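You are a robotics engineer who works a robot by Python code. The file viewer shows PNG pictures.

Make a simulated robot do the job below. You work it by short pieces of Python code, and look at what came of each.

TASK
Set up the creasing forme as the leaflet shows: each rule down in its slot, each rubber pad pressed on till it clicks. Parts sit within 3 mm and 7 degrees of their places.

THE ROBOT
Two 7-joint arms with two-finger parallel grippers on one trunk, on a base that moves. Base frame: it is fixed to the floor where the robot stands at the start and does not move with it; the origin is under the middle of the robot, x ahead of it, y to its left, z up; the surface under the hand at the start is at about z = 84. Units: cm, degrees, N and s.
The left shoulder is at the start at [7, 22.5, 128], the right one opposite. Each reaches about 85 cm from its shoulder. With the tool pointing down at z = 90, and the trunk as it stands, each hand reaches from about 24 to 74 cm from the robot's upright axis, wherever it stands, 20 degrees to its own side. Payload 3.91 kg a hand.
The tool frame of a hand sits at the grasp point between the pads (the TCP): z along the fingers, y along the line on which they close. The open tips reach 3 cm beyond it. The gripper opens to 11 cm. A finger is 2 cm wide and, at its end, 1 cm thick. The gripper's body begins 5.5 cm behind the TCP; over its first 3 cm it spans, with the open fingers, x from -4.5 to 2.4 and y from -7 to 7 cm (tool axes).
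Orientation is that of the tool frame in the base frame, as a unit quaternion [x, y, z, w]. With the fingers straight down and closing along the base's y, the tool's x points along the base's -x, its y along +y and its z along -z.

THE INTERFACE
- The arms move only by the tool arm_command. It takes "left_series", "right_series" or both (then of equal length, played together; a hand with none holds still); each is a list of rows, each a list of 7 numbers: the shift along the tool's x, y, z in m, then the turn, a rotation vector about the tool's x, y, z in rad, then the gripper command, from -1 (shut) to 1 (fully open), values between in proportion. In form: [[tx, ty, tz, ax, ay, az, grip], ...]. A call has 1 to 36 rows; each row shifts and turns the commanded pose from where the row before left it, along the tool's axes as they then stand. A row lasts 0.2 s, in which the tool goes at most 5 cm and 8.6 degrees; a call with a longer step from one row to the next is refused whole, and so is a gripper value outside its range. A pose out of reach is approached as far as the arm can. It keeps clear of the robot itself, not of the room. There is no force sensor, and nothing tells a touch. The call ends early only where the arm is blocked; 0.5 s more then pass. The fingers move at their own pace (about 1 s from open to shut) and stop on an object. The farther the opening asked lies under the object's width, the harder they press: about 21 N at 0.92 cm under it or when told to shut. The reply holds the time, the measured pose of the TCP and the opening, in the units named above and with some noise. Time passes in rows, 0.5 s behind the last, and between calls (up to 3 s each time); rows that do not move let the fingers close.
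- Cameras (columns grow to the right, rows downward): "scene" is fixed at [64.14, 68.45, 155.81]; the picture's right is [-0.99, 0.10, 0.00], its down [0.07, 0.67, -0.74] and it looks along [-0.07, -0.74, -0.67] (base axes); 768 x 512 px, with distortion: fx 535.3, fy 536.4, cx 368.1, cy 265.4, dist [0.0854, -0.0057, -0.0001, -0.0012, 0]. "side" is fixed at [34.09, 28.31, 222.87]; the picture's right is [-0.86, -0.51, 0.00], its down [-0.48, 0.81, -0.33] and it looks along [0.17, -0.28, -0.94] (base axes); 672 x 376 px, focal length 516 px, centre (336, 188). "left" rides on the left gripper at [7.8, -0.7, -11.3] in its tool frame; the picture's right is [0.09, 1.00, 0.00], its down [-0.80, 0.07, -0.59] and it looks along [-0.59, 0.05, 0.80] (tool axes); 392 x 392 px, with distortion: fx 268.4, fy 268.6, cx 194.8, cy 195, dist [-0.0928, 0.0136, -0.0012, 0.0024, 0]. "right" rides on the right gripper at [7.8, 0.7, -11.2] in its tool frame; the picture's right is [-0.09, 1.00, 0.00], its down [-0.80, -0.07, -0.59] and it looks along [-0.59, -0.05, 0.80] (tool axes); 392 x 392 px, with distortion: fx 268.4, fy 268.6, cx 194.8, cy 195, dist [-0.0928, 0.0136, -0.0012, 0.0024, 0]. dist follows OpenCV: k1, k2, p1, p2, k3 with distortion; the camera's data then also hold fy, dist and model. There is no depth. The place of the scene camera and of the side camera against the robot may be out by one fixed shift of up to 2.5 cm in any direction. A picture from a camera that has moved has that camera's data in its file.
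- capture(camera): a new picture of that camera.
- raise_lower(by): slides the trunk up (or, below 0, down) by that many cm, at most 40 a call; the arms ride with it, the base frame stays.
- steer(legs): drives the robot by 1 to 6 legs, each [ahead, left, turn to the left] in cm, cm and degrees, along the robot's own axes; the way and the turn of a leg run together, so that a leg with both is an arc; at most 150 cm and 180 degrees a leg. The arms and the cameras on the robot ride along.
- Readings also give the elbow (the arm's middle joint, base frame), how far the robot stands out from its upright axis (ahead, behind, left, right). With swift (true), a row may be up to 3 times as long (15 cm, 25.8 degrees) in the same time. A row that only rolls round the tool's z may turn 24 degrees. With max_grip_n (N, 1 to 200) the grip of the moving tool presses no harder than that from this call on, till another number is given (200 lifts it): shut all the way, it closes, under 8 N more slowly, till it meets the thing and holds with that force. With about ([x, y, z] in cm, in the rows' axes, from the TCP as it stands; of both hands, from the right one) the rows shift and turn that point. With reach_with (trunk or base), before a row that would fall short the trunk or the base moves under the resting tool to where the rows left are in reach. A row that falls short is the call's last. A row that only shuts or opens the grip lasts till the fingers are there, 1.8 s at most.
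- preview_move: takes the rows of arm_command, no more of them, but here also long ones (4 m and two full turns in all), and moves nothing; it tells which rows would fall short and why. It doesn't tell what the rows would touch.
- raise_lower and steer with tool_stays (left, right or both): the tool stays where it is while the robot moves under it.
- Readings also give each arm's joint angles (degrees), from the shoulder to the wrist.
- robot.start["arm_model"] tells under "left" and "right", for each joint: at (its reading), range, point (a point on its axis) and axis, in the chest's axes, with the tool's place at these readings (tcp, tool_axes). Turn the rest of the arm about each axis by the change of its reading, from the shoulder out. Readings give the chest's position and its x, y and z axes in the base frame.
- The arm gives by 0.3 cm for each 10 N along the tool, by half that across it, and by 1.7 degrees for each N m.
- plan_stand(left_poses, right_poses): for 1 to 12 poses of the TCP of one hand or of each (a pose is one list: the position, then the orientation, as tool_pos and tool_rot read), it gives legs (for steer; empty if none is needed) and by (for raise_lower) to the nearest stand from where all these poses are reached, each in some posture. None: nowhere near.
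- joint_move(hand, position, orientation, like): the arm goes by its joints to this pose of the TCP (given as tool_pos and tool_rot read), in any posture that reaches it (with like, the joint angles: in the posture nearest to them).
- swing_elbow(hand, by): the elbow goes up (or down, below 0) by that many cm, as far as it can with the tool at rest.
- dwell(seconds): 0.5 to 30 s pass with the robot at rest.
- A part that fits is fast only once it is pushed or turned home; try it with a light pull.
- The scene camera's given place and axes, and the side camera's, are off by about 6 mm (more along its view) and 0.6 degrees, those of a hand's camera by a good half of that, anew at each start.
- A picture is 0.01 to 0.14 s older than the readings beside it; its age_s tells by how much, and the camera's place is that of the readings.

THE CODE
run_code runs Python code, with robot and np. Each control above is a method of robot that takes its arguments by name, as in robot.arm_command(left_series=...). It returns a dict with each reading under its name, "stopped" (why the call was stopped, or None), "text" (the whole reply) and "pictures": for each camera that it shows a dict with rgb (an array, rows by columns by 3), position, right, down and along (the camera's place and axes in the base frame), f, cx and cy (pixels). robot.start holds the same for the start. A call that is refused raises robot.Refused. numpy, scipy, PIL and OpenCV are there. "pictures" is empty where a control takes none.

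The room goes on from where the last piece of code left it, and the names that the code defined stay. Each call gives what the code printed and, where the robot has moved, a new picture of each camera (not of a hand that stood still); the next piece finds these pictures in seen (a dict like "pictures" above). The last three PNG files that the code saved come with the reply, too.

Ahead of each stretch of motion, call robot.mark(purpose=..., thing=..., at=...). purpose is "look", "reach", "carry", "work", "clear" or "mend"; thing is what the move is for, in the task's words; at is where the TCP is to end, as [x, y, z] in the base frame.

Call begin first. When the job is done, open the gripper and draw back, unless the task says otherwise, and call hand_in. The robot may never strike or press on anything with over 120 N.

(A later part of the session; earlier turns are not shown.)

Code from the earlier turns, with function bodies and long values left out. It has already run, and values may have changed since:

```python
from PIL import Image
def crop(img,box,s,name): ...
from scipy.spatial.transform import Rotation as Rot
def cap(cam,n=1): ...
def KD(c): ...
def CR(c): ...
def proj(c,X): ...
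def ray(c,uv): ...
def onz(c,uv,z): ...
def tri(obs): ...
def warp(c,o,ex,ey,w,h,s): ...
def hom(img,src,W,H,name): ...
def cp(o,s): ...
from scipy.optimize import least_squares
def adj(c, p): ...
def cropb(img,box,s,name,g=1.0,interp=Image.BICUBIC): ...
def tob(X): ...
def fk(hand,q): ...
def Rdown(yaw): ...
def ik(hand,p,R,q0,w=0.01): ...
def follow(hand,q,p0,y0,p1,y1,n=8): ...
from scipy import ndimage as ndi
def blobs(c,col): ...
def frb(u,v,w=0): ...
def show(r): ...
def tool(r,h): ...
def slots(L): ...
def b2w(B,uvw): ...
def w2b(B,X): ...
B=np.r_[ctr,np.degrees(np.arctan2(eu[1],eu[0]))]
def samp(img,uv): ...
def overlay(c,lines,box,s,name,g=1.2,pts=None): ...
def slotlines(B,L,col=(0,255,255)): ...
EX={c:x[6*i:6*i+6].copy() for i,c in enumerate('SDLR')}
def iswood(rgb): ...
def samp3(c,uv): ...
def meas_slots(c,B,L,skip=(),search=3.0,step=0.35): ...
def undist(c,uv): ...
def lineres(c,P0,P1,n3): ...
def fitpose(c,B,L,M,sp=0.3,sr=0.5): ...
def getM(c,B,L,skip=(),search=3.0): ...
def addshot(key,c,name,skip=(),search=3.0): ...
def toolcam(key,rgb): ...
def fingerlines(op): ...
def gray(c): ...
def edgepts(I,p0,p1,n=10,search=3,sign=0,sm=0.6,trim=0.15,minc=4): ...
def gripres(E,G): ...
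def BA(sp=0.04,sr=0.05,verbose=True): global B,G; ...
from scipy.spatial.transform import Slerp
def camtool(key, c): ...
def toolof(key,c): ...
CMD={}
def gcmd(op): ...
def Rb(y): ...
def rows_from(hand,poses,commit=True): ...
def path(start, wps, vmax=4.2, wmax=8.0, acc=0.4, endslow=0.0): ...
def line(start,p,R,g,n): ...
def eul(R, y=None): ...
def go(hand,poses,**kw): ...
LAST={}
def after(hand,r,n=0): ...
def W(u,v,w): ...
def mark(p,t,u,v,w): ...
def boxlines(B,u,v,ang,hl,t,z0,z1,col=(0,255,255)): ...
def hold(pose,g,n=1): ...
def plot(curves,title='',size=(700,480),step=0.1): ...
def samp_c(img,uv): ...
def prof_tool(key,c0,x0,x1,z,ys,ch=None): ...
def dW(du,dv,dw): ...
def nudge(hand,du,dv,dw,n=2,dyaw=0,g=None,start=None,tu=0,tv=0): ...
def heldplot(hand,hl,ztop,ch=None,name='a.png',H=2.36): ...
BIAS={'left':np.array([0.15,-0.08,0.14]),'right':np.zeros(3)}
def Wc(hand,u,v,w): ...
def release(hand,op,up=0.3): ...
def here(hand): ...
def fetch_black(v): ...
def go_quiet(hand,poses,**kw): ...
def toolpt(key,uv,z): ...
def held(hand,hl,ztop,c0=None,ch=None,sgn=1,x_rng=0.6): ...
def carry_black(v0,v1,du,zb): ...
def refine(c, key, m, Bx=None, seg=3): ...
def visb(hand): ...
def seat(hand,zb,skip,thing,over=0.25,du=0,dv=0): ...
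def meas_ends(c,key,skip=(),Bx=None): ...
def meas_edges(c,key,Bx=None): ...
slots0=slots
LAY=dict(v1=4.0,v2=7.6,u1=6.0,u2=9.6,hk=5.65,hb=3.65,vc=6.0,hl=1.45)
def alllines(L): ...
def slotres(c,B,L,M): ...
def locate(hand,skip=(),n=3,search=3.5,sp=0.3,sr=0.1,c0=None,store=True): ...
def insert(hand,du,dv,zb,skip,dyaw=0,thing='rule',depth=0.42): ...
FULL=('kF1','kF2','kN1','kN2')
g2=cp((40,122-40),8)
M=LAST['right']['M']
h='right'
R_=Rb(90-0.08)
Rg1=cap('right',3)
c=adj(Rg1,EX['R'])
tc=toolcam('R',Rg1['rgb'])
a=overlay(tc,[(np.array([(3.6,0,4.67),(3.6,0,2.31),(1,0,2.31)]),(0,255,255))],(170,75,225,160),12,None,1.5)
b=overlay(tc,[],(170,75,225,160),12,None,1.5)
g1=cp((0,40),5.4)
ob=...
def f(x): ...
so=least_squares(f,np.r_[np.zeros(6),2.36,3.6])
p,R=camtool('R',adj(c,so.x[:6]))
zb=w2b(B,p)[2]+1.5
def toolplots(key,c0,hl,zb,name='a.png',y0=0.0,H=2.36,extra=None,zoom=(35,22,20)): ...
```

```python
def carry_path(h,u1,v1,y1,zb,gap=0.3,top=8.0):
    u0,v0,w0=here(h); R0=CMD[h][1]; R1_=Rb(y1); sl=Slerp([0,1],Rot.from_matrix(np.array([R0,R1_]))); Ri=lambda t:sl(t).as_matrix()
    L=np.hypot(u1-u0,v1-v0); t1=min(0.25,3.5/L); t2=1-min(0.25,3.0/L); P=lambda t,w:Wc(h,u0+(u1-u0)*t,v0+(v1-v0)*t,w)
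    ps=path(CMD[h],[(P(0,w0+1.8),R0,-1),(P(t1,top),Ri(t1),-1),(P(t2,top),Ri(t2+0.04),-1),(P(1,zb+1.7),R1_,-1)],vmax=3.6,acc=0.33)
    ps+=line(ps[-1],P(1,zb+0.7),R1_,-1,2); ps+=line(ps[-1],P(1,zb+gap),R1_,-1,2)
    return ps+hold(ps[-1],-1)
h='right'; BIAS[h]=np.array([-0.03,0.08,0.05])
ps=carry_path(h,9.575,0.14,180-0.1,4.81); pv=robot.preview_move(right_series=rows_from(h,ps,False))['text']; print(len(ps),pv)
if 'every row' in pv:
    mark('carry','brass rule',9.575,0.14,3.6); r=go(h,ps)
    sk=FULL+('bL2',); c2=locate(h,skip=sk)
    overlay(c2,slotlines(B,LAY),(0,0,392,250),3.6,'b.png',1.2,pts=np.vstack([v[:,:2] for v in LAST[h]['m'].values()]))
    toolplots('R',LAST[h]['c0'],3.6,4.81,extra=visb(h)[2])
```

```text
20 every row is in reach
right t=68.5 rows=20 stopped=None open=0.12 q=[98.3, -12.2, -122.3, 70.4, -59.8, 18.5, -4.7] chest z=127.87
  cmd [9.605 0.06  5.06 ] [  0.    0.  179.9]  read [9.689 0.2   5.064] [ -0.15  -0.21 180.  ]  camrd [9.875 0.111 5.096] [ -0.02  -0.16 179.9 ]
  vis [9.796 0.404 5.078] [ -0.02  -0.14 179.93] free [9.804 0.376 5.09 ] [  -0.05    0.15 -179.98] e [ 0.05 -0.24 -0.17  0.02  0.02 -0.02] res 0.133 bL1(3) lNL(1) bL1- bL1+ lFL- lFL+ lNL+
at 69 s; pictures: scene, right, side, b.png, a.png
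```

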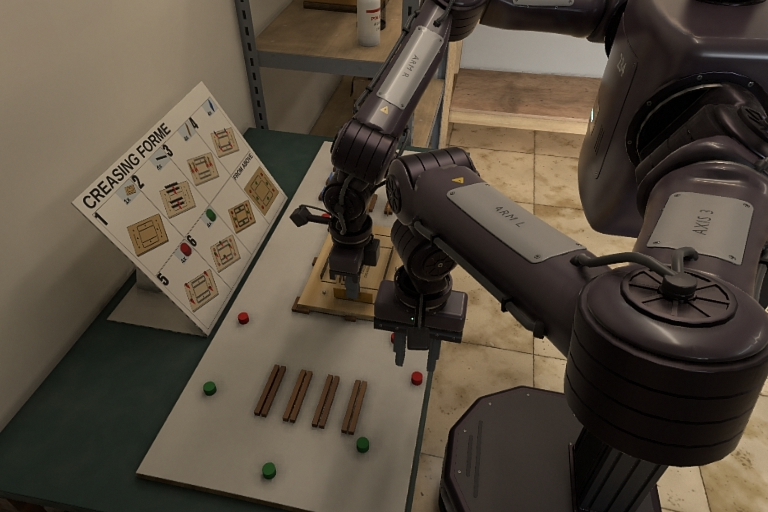

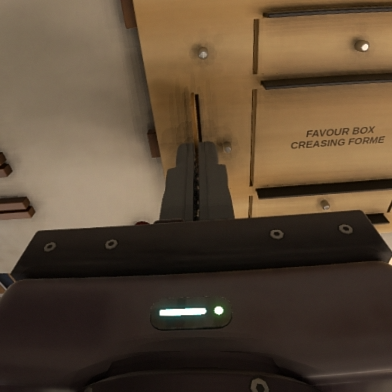

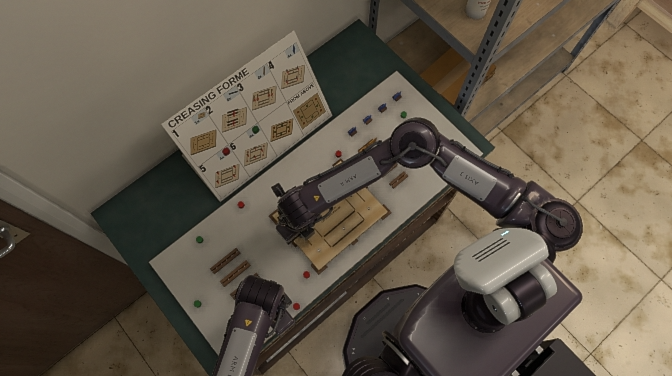

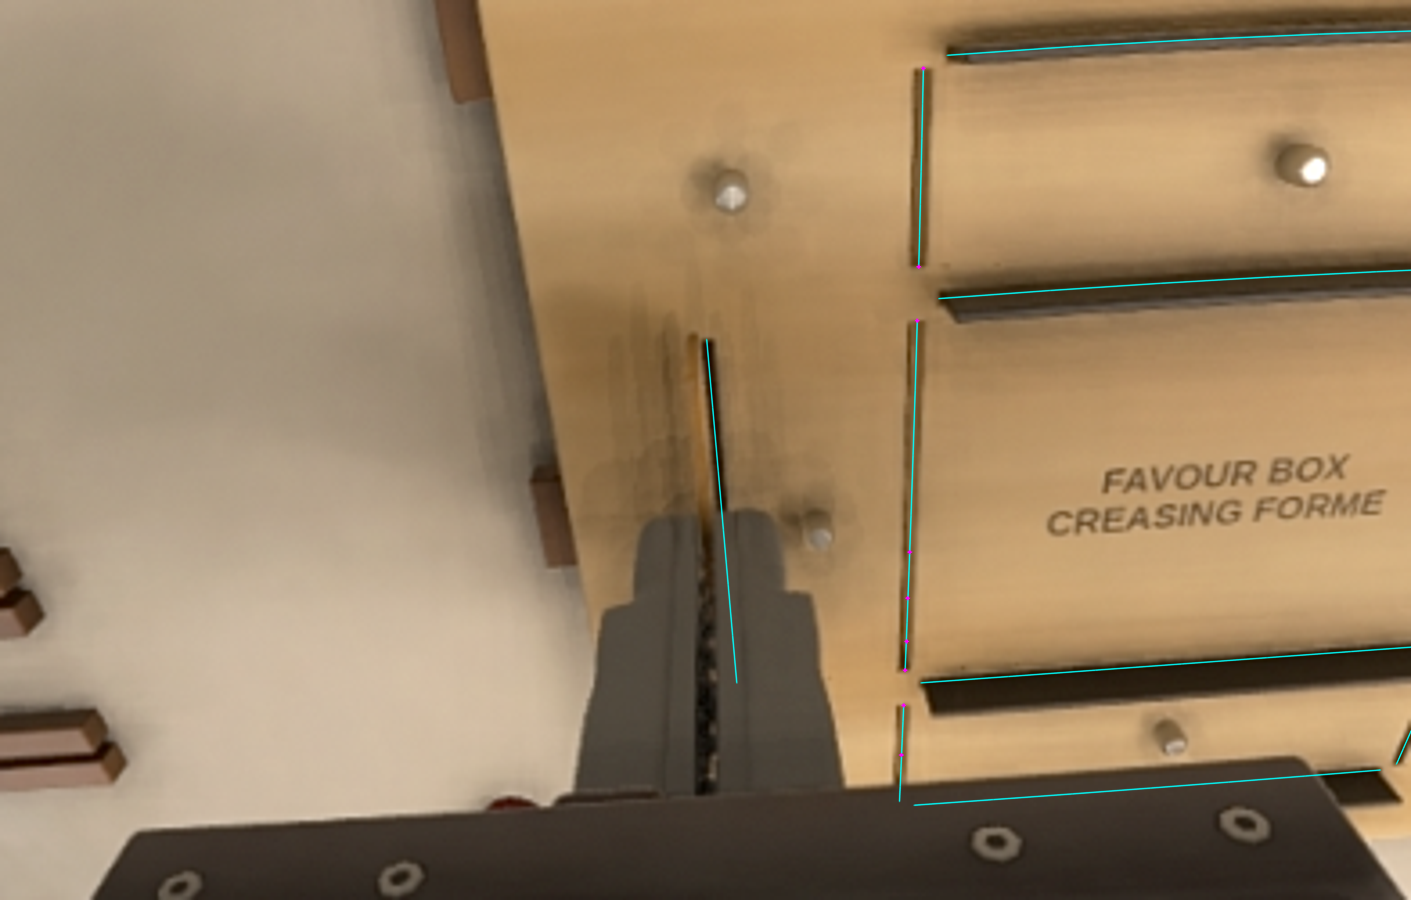

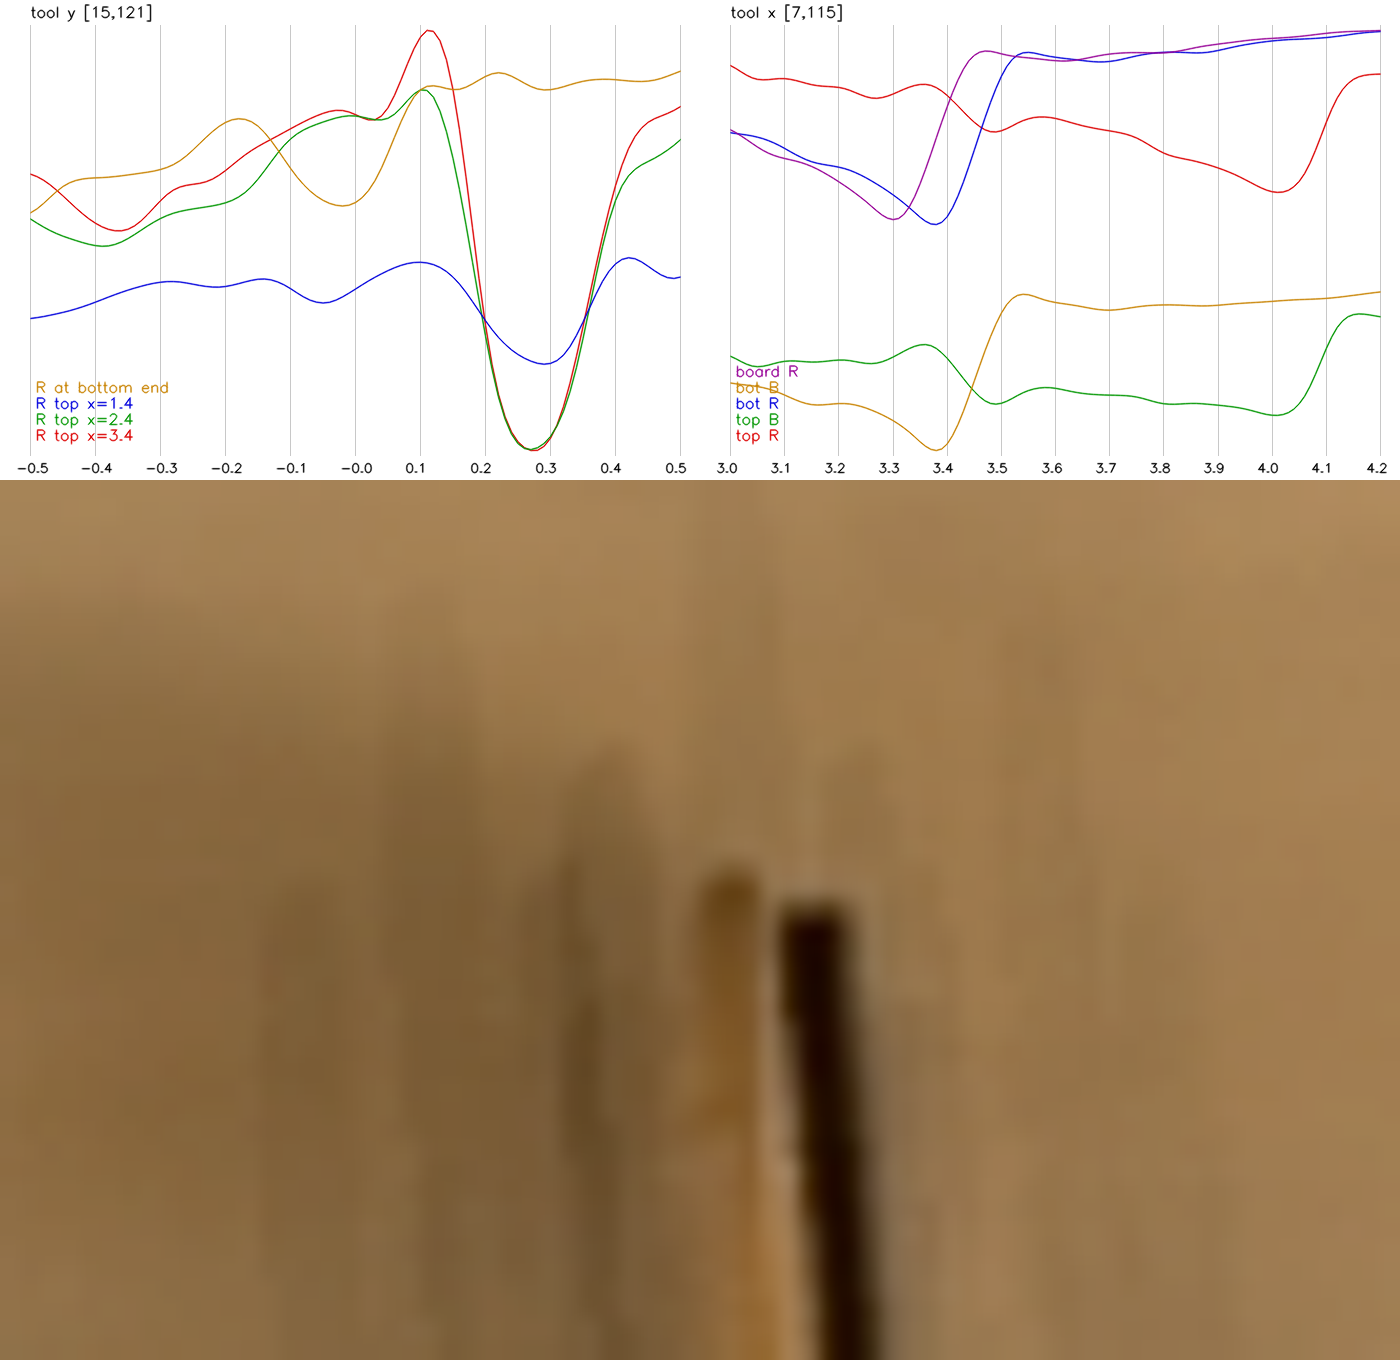

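```python
refineL=refine
def refine(c,key,m,Bx=None,seg=3):
    if key=='L': return refineL(c,key,m,Bx,seg)
    Bx=B if Bx is None else Bx; I=(c['f32'] if 'f32' in c else c['rgb'].astype(np.float32))[...,:2].sum(2); Ic=ndi.spline_filter(I,3); S=slots0(LAY); out={}
    for n,v in m.items():
        mm,d,h=S[n]; nr=np.array([-d[1],d[0]]); res=[]; ts=v[:,4]
        for i in range(0,max(1,len(ts)-seg+1),seg):
            t=ts[i:i+seg]
            if np.ptp(t)>0.36*seg: continue
            ys=np.linspace(-.3,.3,61); tt=np.linspace(t.min()-.15,t.max()+.15,16)
            uv=proj(c,b2w(Bx,(mm+tt[:,None,None]*d+ys[None,:,None]*nr).reshape(-1,2))); pr=ndi.map_coordinates(Ic,[uv[:,1],uv[:,0]],order=3,prefilter=False,mode='nearest').reshape(16,-1).mean(0); g=np.gradient(pr)
            a=np.argmin(np.where((ys>-.24)&(ys<-.04),g,1e9)); b=np.argmax(np.where((ys<.24)&(ys>.04),g,-1e9)); sub=lambda j:ys[j]+0.01*np.clip(0.5*(g[j-1]-g[j+1])/(g[j-1]-2*g[j]+g[j+1]),-1,1)
            ya,yb=sub(a),sub(b)
            if 0.2<yb-ya<0.32: res.append(np.r_[proj(c,b2w(Bx,mm+d*t.mean()+(ya+yb)/2*nr))[0],(ya+yb)/2,yb-ya,t.mean()])
        if res: out[n]=np.array(res)
    return out
c2=locate(h,skip=sk,c0=LAST[h]['c0']); print({k:v[:,2:4].round(3).tolist() for k,v in LAST[h]['m'].items() if k[-1] not in '+-'})
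ps=nudge(h,-0.21,-0.24,-0.1,2); r=go(h,ps+hold(ps[-1],-1)); c2=locate(h,skip=sk)
toolplots('R',LAST[h]['c0'],3.6,4.81,extra=visb(h)[2])
```

```text
vis [9.784 0.402 5.077] [ -0.02  -0.14 179.97] free [9.79  0.375 5.091] [  -0.06    0.15 -179.97] e [ 0.05 -0.24 -0.16  0.02  0.04 -0.05] res 0.114 bL1(6) lFL(2) lNL(1) bL1- bL1+ lFL- lFL+ lNL+
{'bL1': [[0.016, 0.287], [-0.004, 0.294], [0.004, 0.271], [-0.003, 0.286], [-0.007, 0.316], [-0.003, 0.3]], 'lFL': [[0.001, 0.298], [-0.001, 0.283]], 'lNL': [[-0.009, 0.308]]}
right t=69.2 rows=3 stopped=None open=0.12 q=[98.3, -11.3, -122.2, 71.7, -59.7, 17.8, -4.4] chest z=127.87
  cmd [ 9.395 -0.18   4.96 ] [  0.    0.  179.9]  read [ 9.302 -0.039  4.974] [ -0.15  -0.21 180.  ]  camrd [ 9.486 -0.223  4.88 ] [ -0.09  -0.13 179.95]
  vis [9.436 0.179 4.954] [  -0.05   -0.14 -179.97] free [9.425 0.193 4.955] [   0.07   -0.3  -179.99] e [ 0.01 -0.28 -0.3  -0.01  0.02 -0.08] res 0.153 bL1(6) lFL(2) lNL(2) bL1- bL1+ lFL- lFL+ lNL+ lNR-
at 69 s; pictures: scene, right, side, a.png
```

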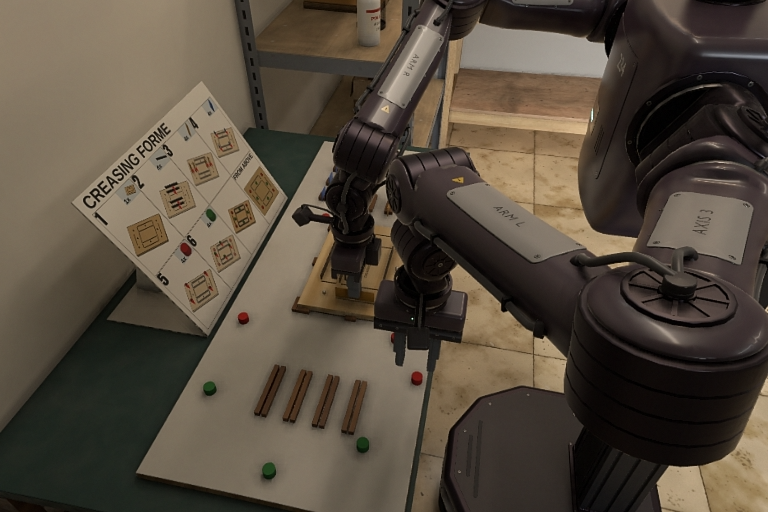

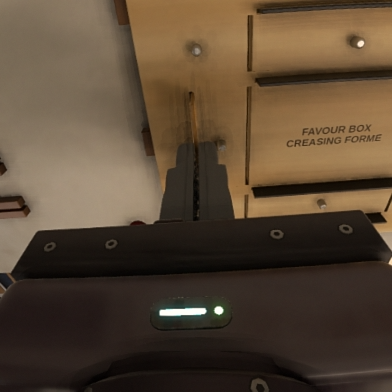

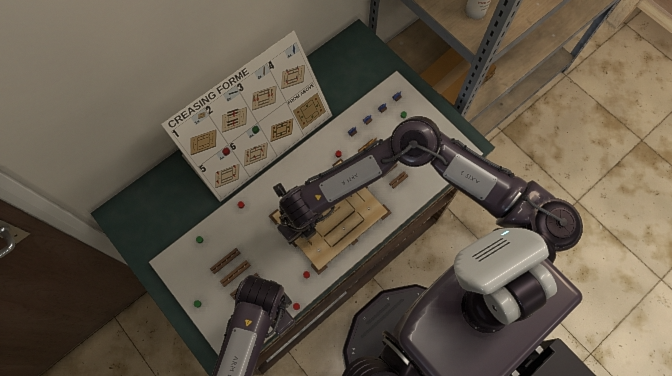

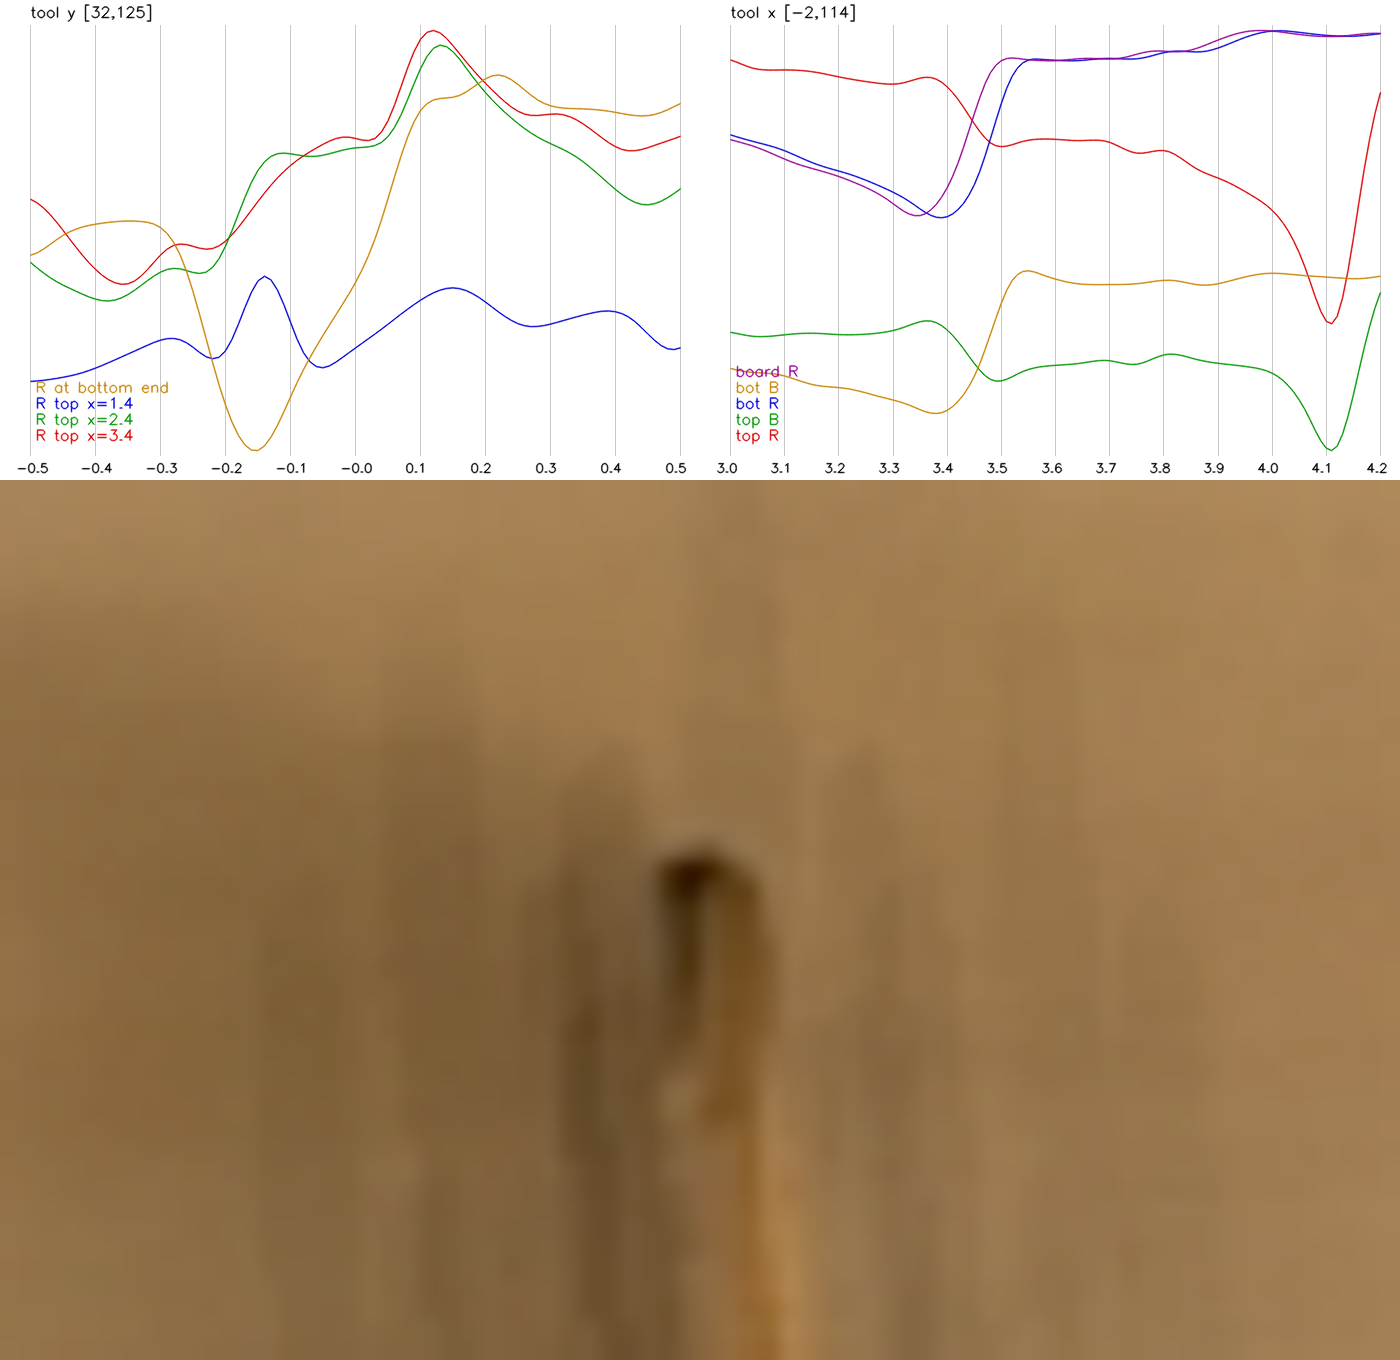

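```python
ok=insert(h,0.11,-0.025,4.81,sk)
if ok: seat(h,4.81,sk,'brass rule',over=0.3)
toolplots('R',LAST[h]['c0'],3.6,4.81,extra=visb(h)[2])
```

```text
right t=70.5 rows=5 stopped=None open=0.12 q=[97.6, -11.8, -122.5, 71.0, -59.4, 17.5, -4.5] chest z=127.87
  cmd [ 9.505 -0.205  4.346] [  0.    0.  179.9]  read [ 9.476 -0.181  4.344] [ -0.04  -0.23 180.  ]  camrd [ 9.412 -0.226  4.288] [ -0.11  -0.19 179.86]
  vis [9.57  0.125 4.499] [ -0.11  -0.19 179.92] free [9.567 0.132 4.491] [ -0.1   -0.3  179.91] e [-0.2  -0.14 -0.37 -0.01  0.03 -0.05] res 0.139 bL1(6) lFL(2) lNL(1) bL1- bL1+ lFL- lFL+ lNL+
  depth 0.311
right t=71.3 rows=3 stopped=None open=0.12 q=[95.1, -11.7, -121.5, 69.2, -60.6, 15.7, -6.3] chest z=127.81
  cmd [ 9.505 -0.205  3.157] [  0.    0.  179.9]  read [ 9.479 -0.046  3.454] [  -0.04   -0.23 -179.89]  camrd [ 9.603 -0.231  3.427] [  0.02  -0.17 179.95]
  vis [9.576 0.122 3.494] [  0.02  -0.16 179.98] free [9.581 0.108 3.51 ] [  -0.      0.06 -179.97] e [-0.01 -0.24 -0.27  0.01  0.02 -0.03] res 0.129 bL1(6) lFL(2) bL1- bL1+ lFL- lFL+ lNL+
  seated depth 1.316
at 71 s; pictures: scene, right, side, a.png
```

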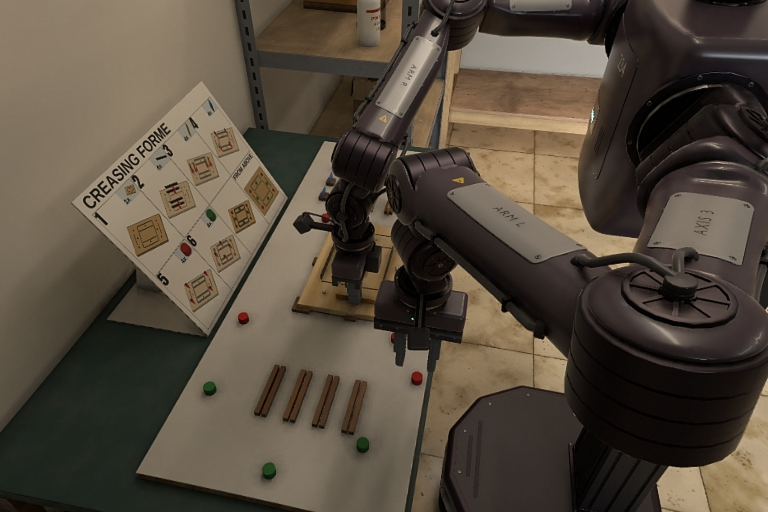

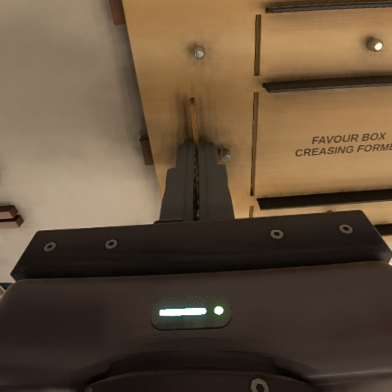

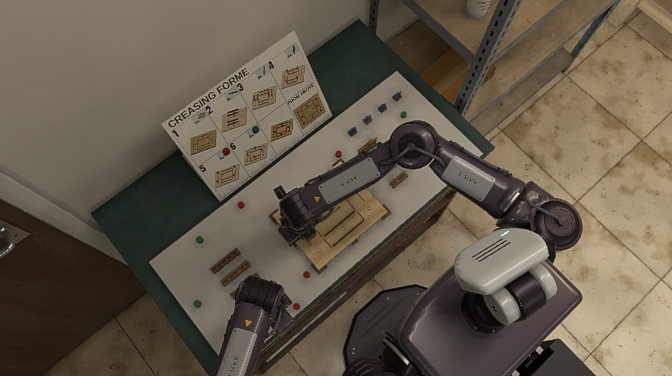

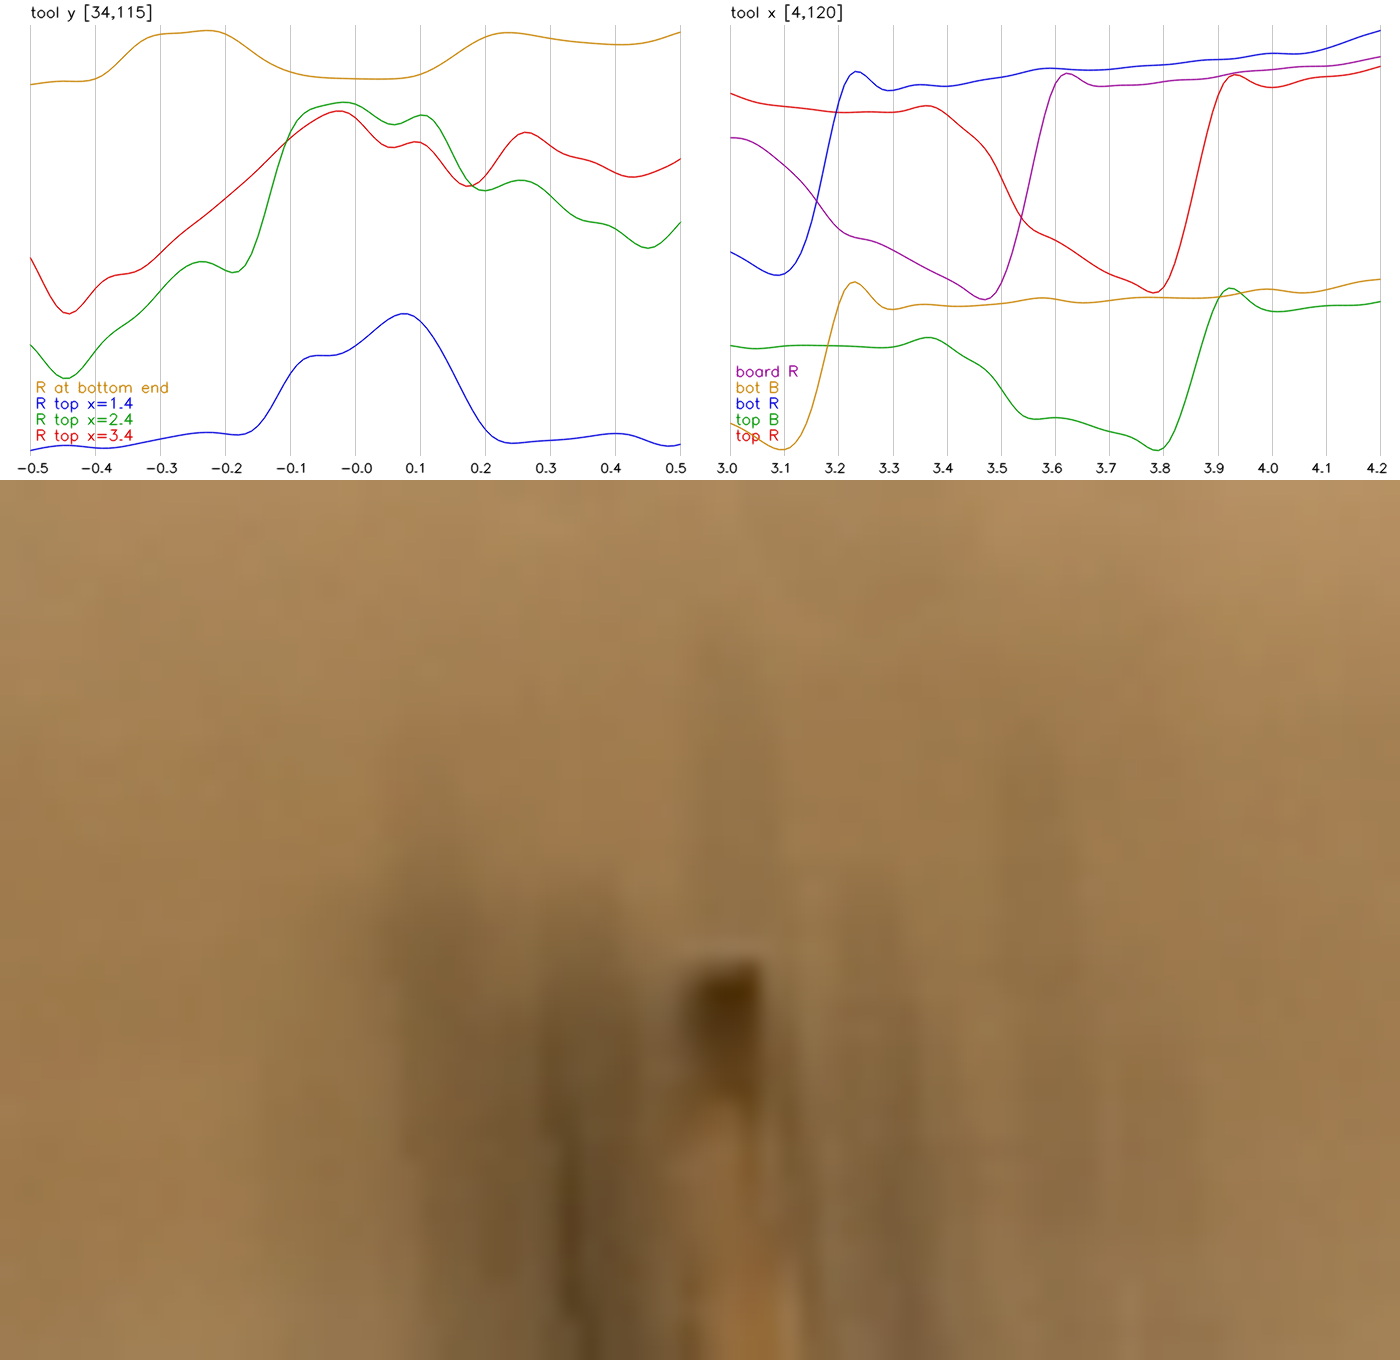

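```python
def fetch(h,thing_old,thing,u1,v1,y1,w1,op=1.5,rel=0.8,top=7.2,bias=None,close=True,up=0.3,clearw=4.4):
    u0,v0,w0=w2b(B,CMD[h][0]); R0=CMD[h][1]; R1_=Rb(y1); sl=Slerp([0,1],Rot.from_matrix(np.array([R0,R1_]))); Ri=lambda t:sl(min(t,1)).as_matrix()
    mark('clear',thing_old,u0,v0,5.6); go_quiet(h,release(h,rel,up))
    if bias is not None: BIAS[h]=np.array(bias,float)
    mark('reach',thing,u1,v1,w1); u1,v1,w1=np.array([u1,v1,w1])-BIAS[h]
    L=np.hypot(u1-u0,v1-v0); t1=min(0.25,4/L); t2=1-min(0.25,3.5/L); P=lambda t,w:W(u0+(u1-u0)*t,v0+(v1-v0)*t,w); g0,g1=gcmd(rel),gcmd(op)
    a=line(CMD[h],P(0,clearw),R0,g0,1)
    b=path(a[-1],[(P(0.005,clearw+1.1),R0,g0),(P(t1,top),Ri(t1),g1),(P(t2,top-.2),Ri(t2+.04),g1),(P(1,w1+1.9),R1_,g1)],vmax=4,acc=0.45)
    b+=line(b[-1],P(1,w1+0.65),R1_,g1,2); b+=line(b[-1],P(1,w1),R1_,g1,2)
    if close: b+=hold(b[-1],g1)+hold(b[-1],-1)
    return go(h,a+b)
def endbottom(key,c0,hl,zb,y0=-0.02,ch=(1,0,1),rng=0.5):
    tc=toolcam(key,c0['rgb']); I=c0['f32']@np.array(ch,float); xs=np.linspace(hl-rng,hl+rng,201); g=np.gradient(samp_c(I,proj(tc,np.c_[xs,0*xs+y0,0*xs+zb]))); xe=xs[np.argmax(g)]
    ys=np.linspace(-.2,.16,73); g=np.gradient(prof_tool(key,c0,xe-.12,xe-.04,zb,ys,ch)); print('  bottom end x',round(xe,3),'y',ys[np.argmin(g)].round(3),ys[np.argmax(g)].round(3)); return xe
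r=fetch(h,'brass rule','brass rule',-21.5,-0.5,90-0.1,3.2,bias=(-0.08,0.07,0.08))
Rg=cap('right',3); xe=endbottom('R',Rg,3.6,4.7); toolplots('R',Rg,3.6,4.7)
```

```text
(t 72.1 open 0.83 stopped None [ 9.43 -0.08  3.48] )
right t=77.4 rows=21 stopped=None open=0.11 q=[92.7, 44.1, -116.0, 99.4, -65.7, -1.9, 54.6] chest z=128.08
  cmd [-21.42  -0.57   3.12] [ 0.   0.  89.9]  read [-21.475  -0.484   3.204] [ 0.07 -0.09 89.93]  camrd [-21.341  -0.615   3.1  ] [ 0.29 -0.25 89.83]
  bottom end x 3.51 y -0.115 0.065
at 77 s; pictures: scene, right, side, a.png
```

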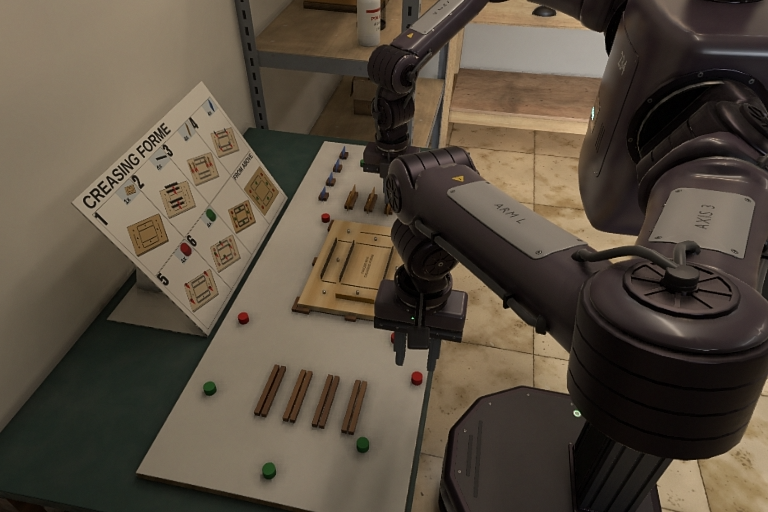

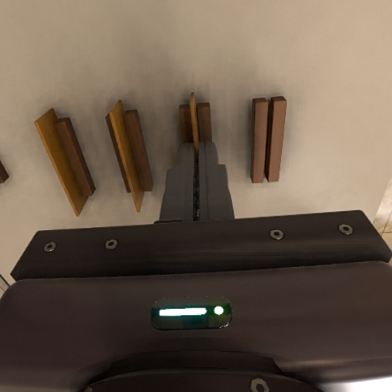

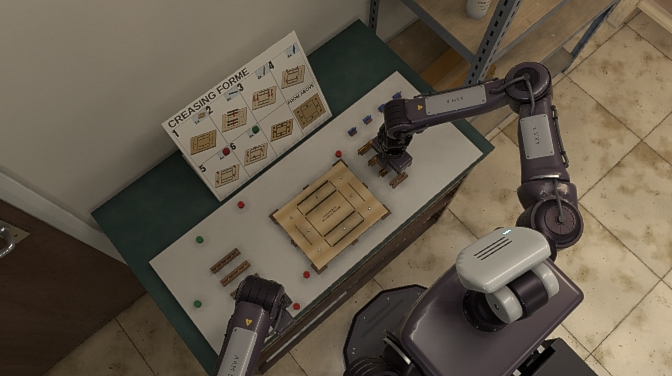

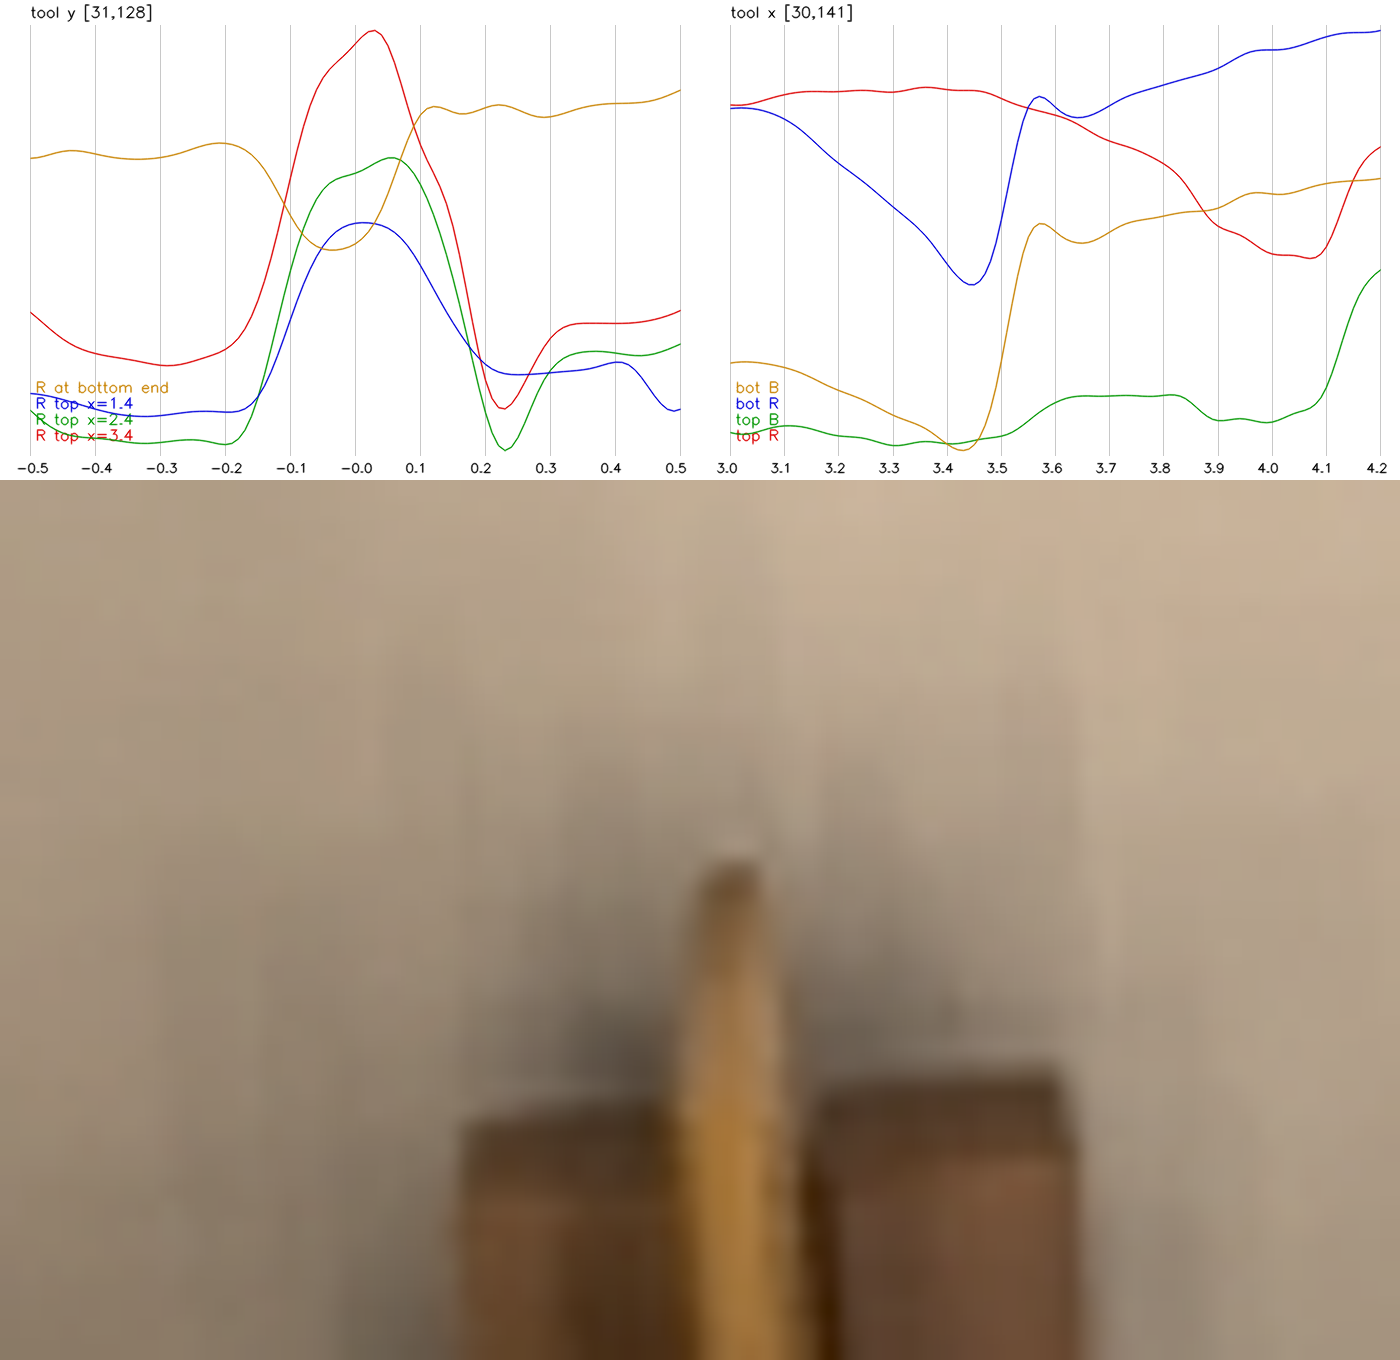

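```python
def iswood(rgb):
    r,g,b=rgb[...,0],rgb[...,1],rgb[...,2]
    return (r>60)&(r>1.5*b)&(g>1.2*b)&(r<1.55*g)&(r>g)
BIAS[h]=np.array([0.06,0.33,0.08])
ps=carry_path(h,5.975,0.10,180-0.05,4.78); mark('carry','brass rule',5.975,0.1,3.55); r=go(h,ps)
sk=FULL+('bL2','bL1'); c2=locate(h,skip=sk)
def ov(h,name='b.png'): overlay(LAST[h]['c2'],slotlines(B,LAY),(0,0,392,250),3.6,name,1.2,pts=np.vstack([v[:,:2] for v in LAST[h]['m'].values()]))
ov(h); toolplots('R',LAST[h]['c0'],3.6,4.78,extra=visb(h)[2])
```

```text
right t=82.0 rows=19 stopped=None open=0.11 q=[95.5, -3.4, -117.2, 77.0, -64.1, 11.2, -8.1] chest z=127.95
  cmd [ 5.915 -0.23   5.   ] [  0.     0.   179.95]  read [ 5.925 -0.134  4.944] [  0.     0.   179.77]  camrd [ 5.965 -0.297  4.954] [  0.01  -0.22 179.85]
  vis [ 6.172 -0.282  5.044] [ -0.01  -0.16 179.84] free [ 6.172 -0.268  5.04 ] [ -0.02  -0.08 179.85] e [-0.21  0.07 -0.07  0.06  0.    0.02] res 0.023 bR1(5) lFL(2) lNR(1) eL(8)
at 82 s; pictures: scene, right, side, b.png, a.png
```

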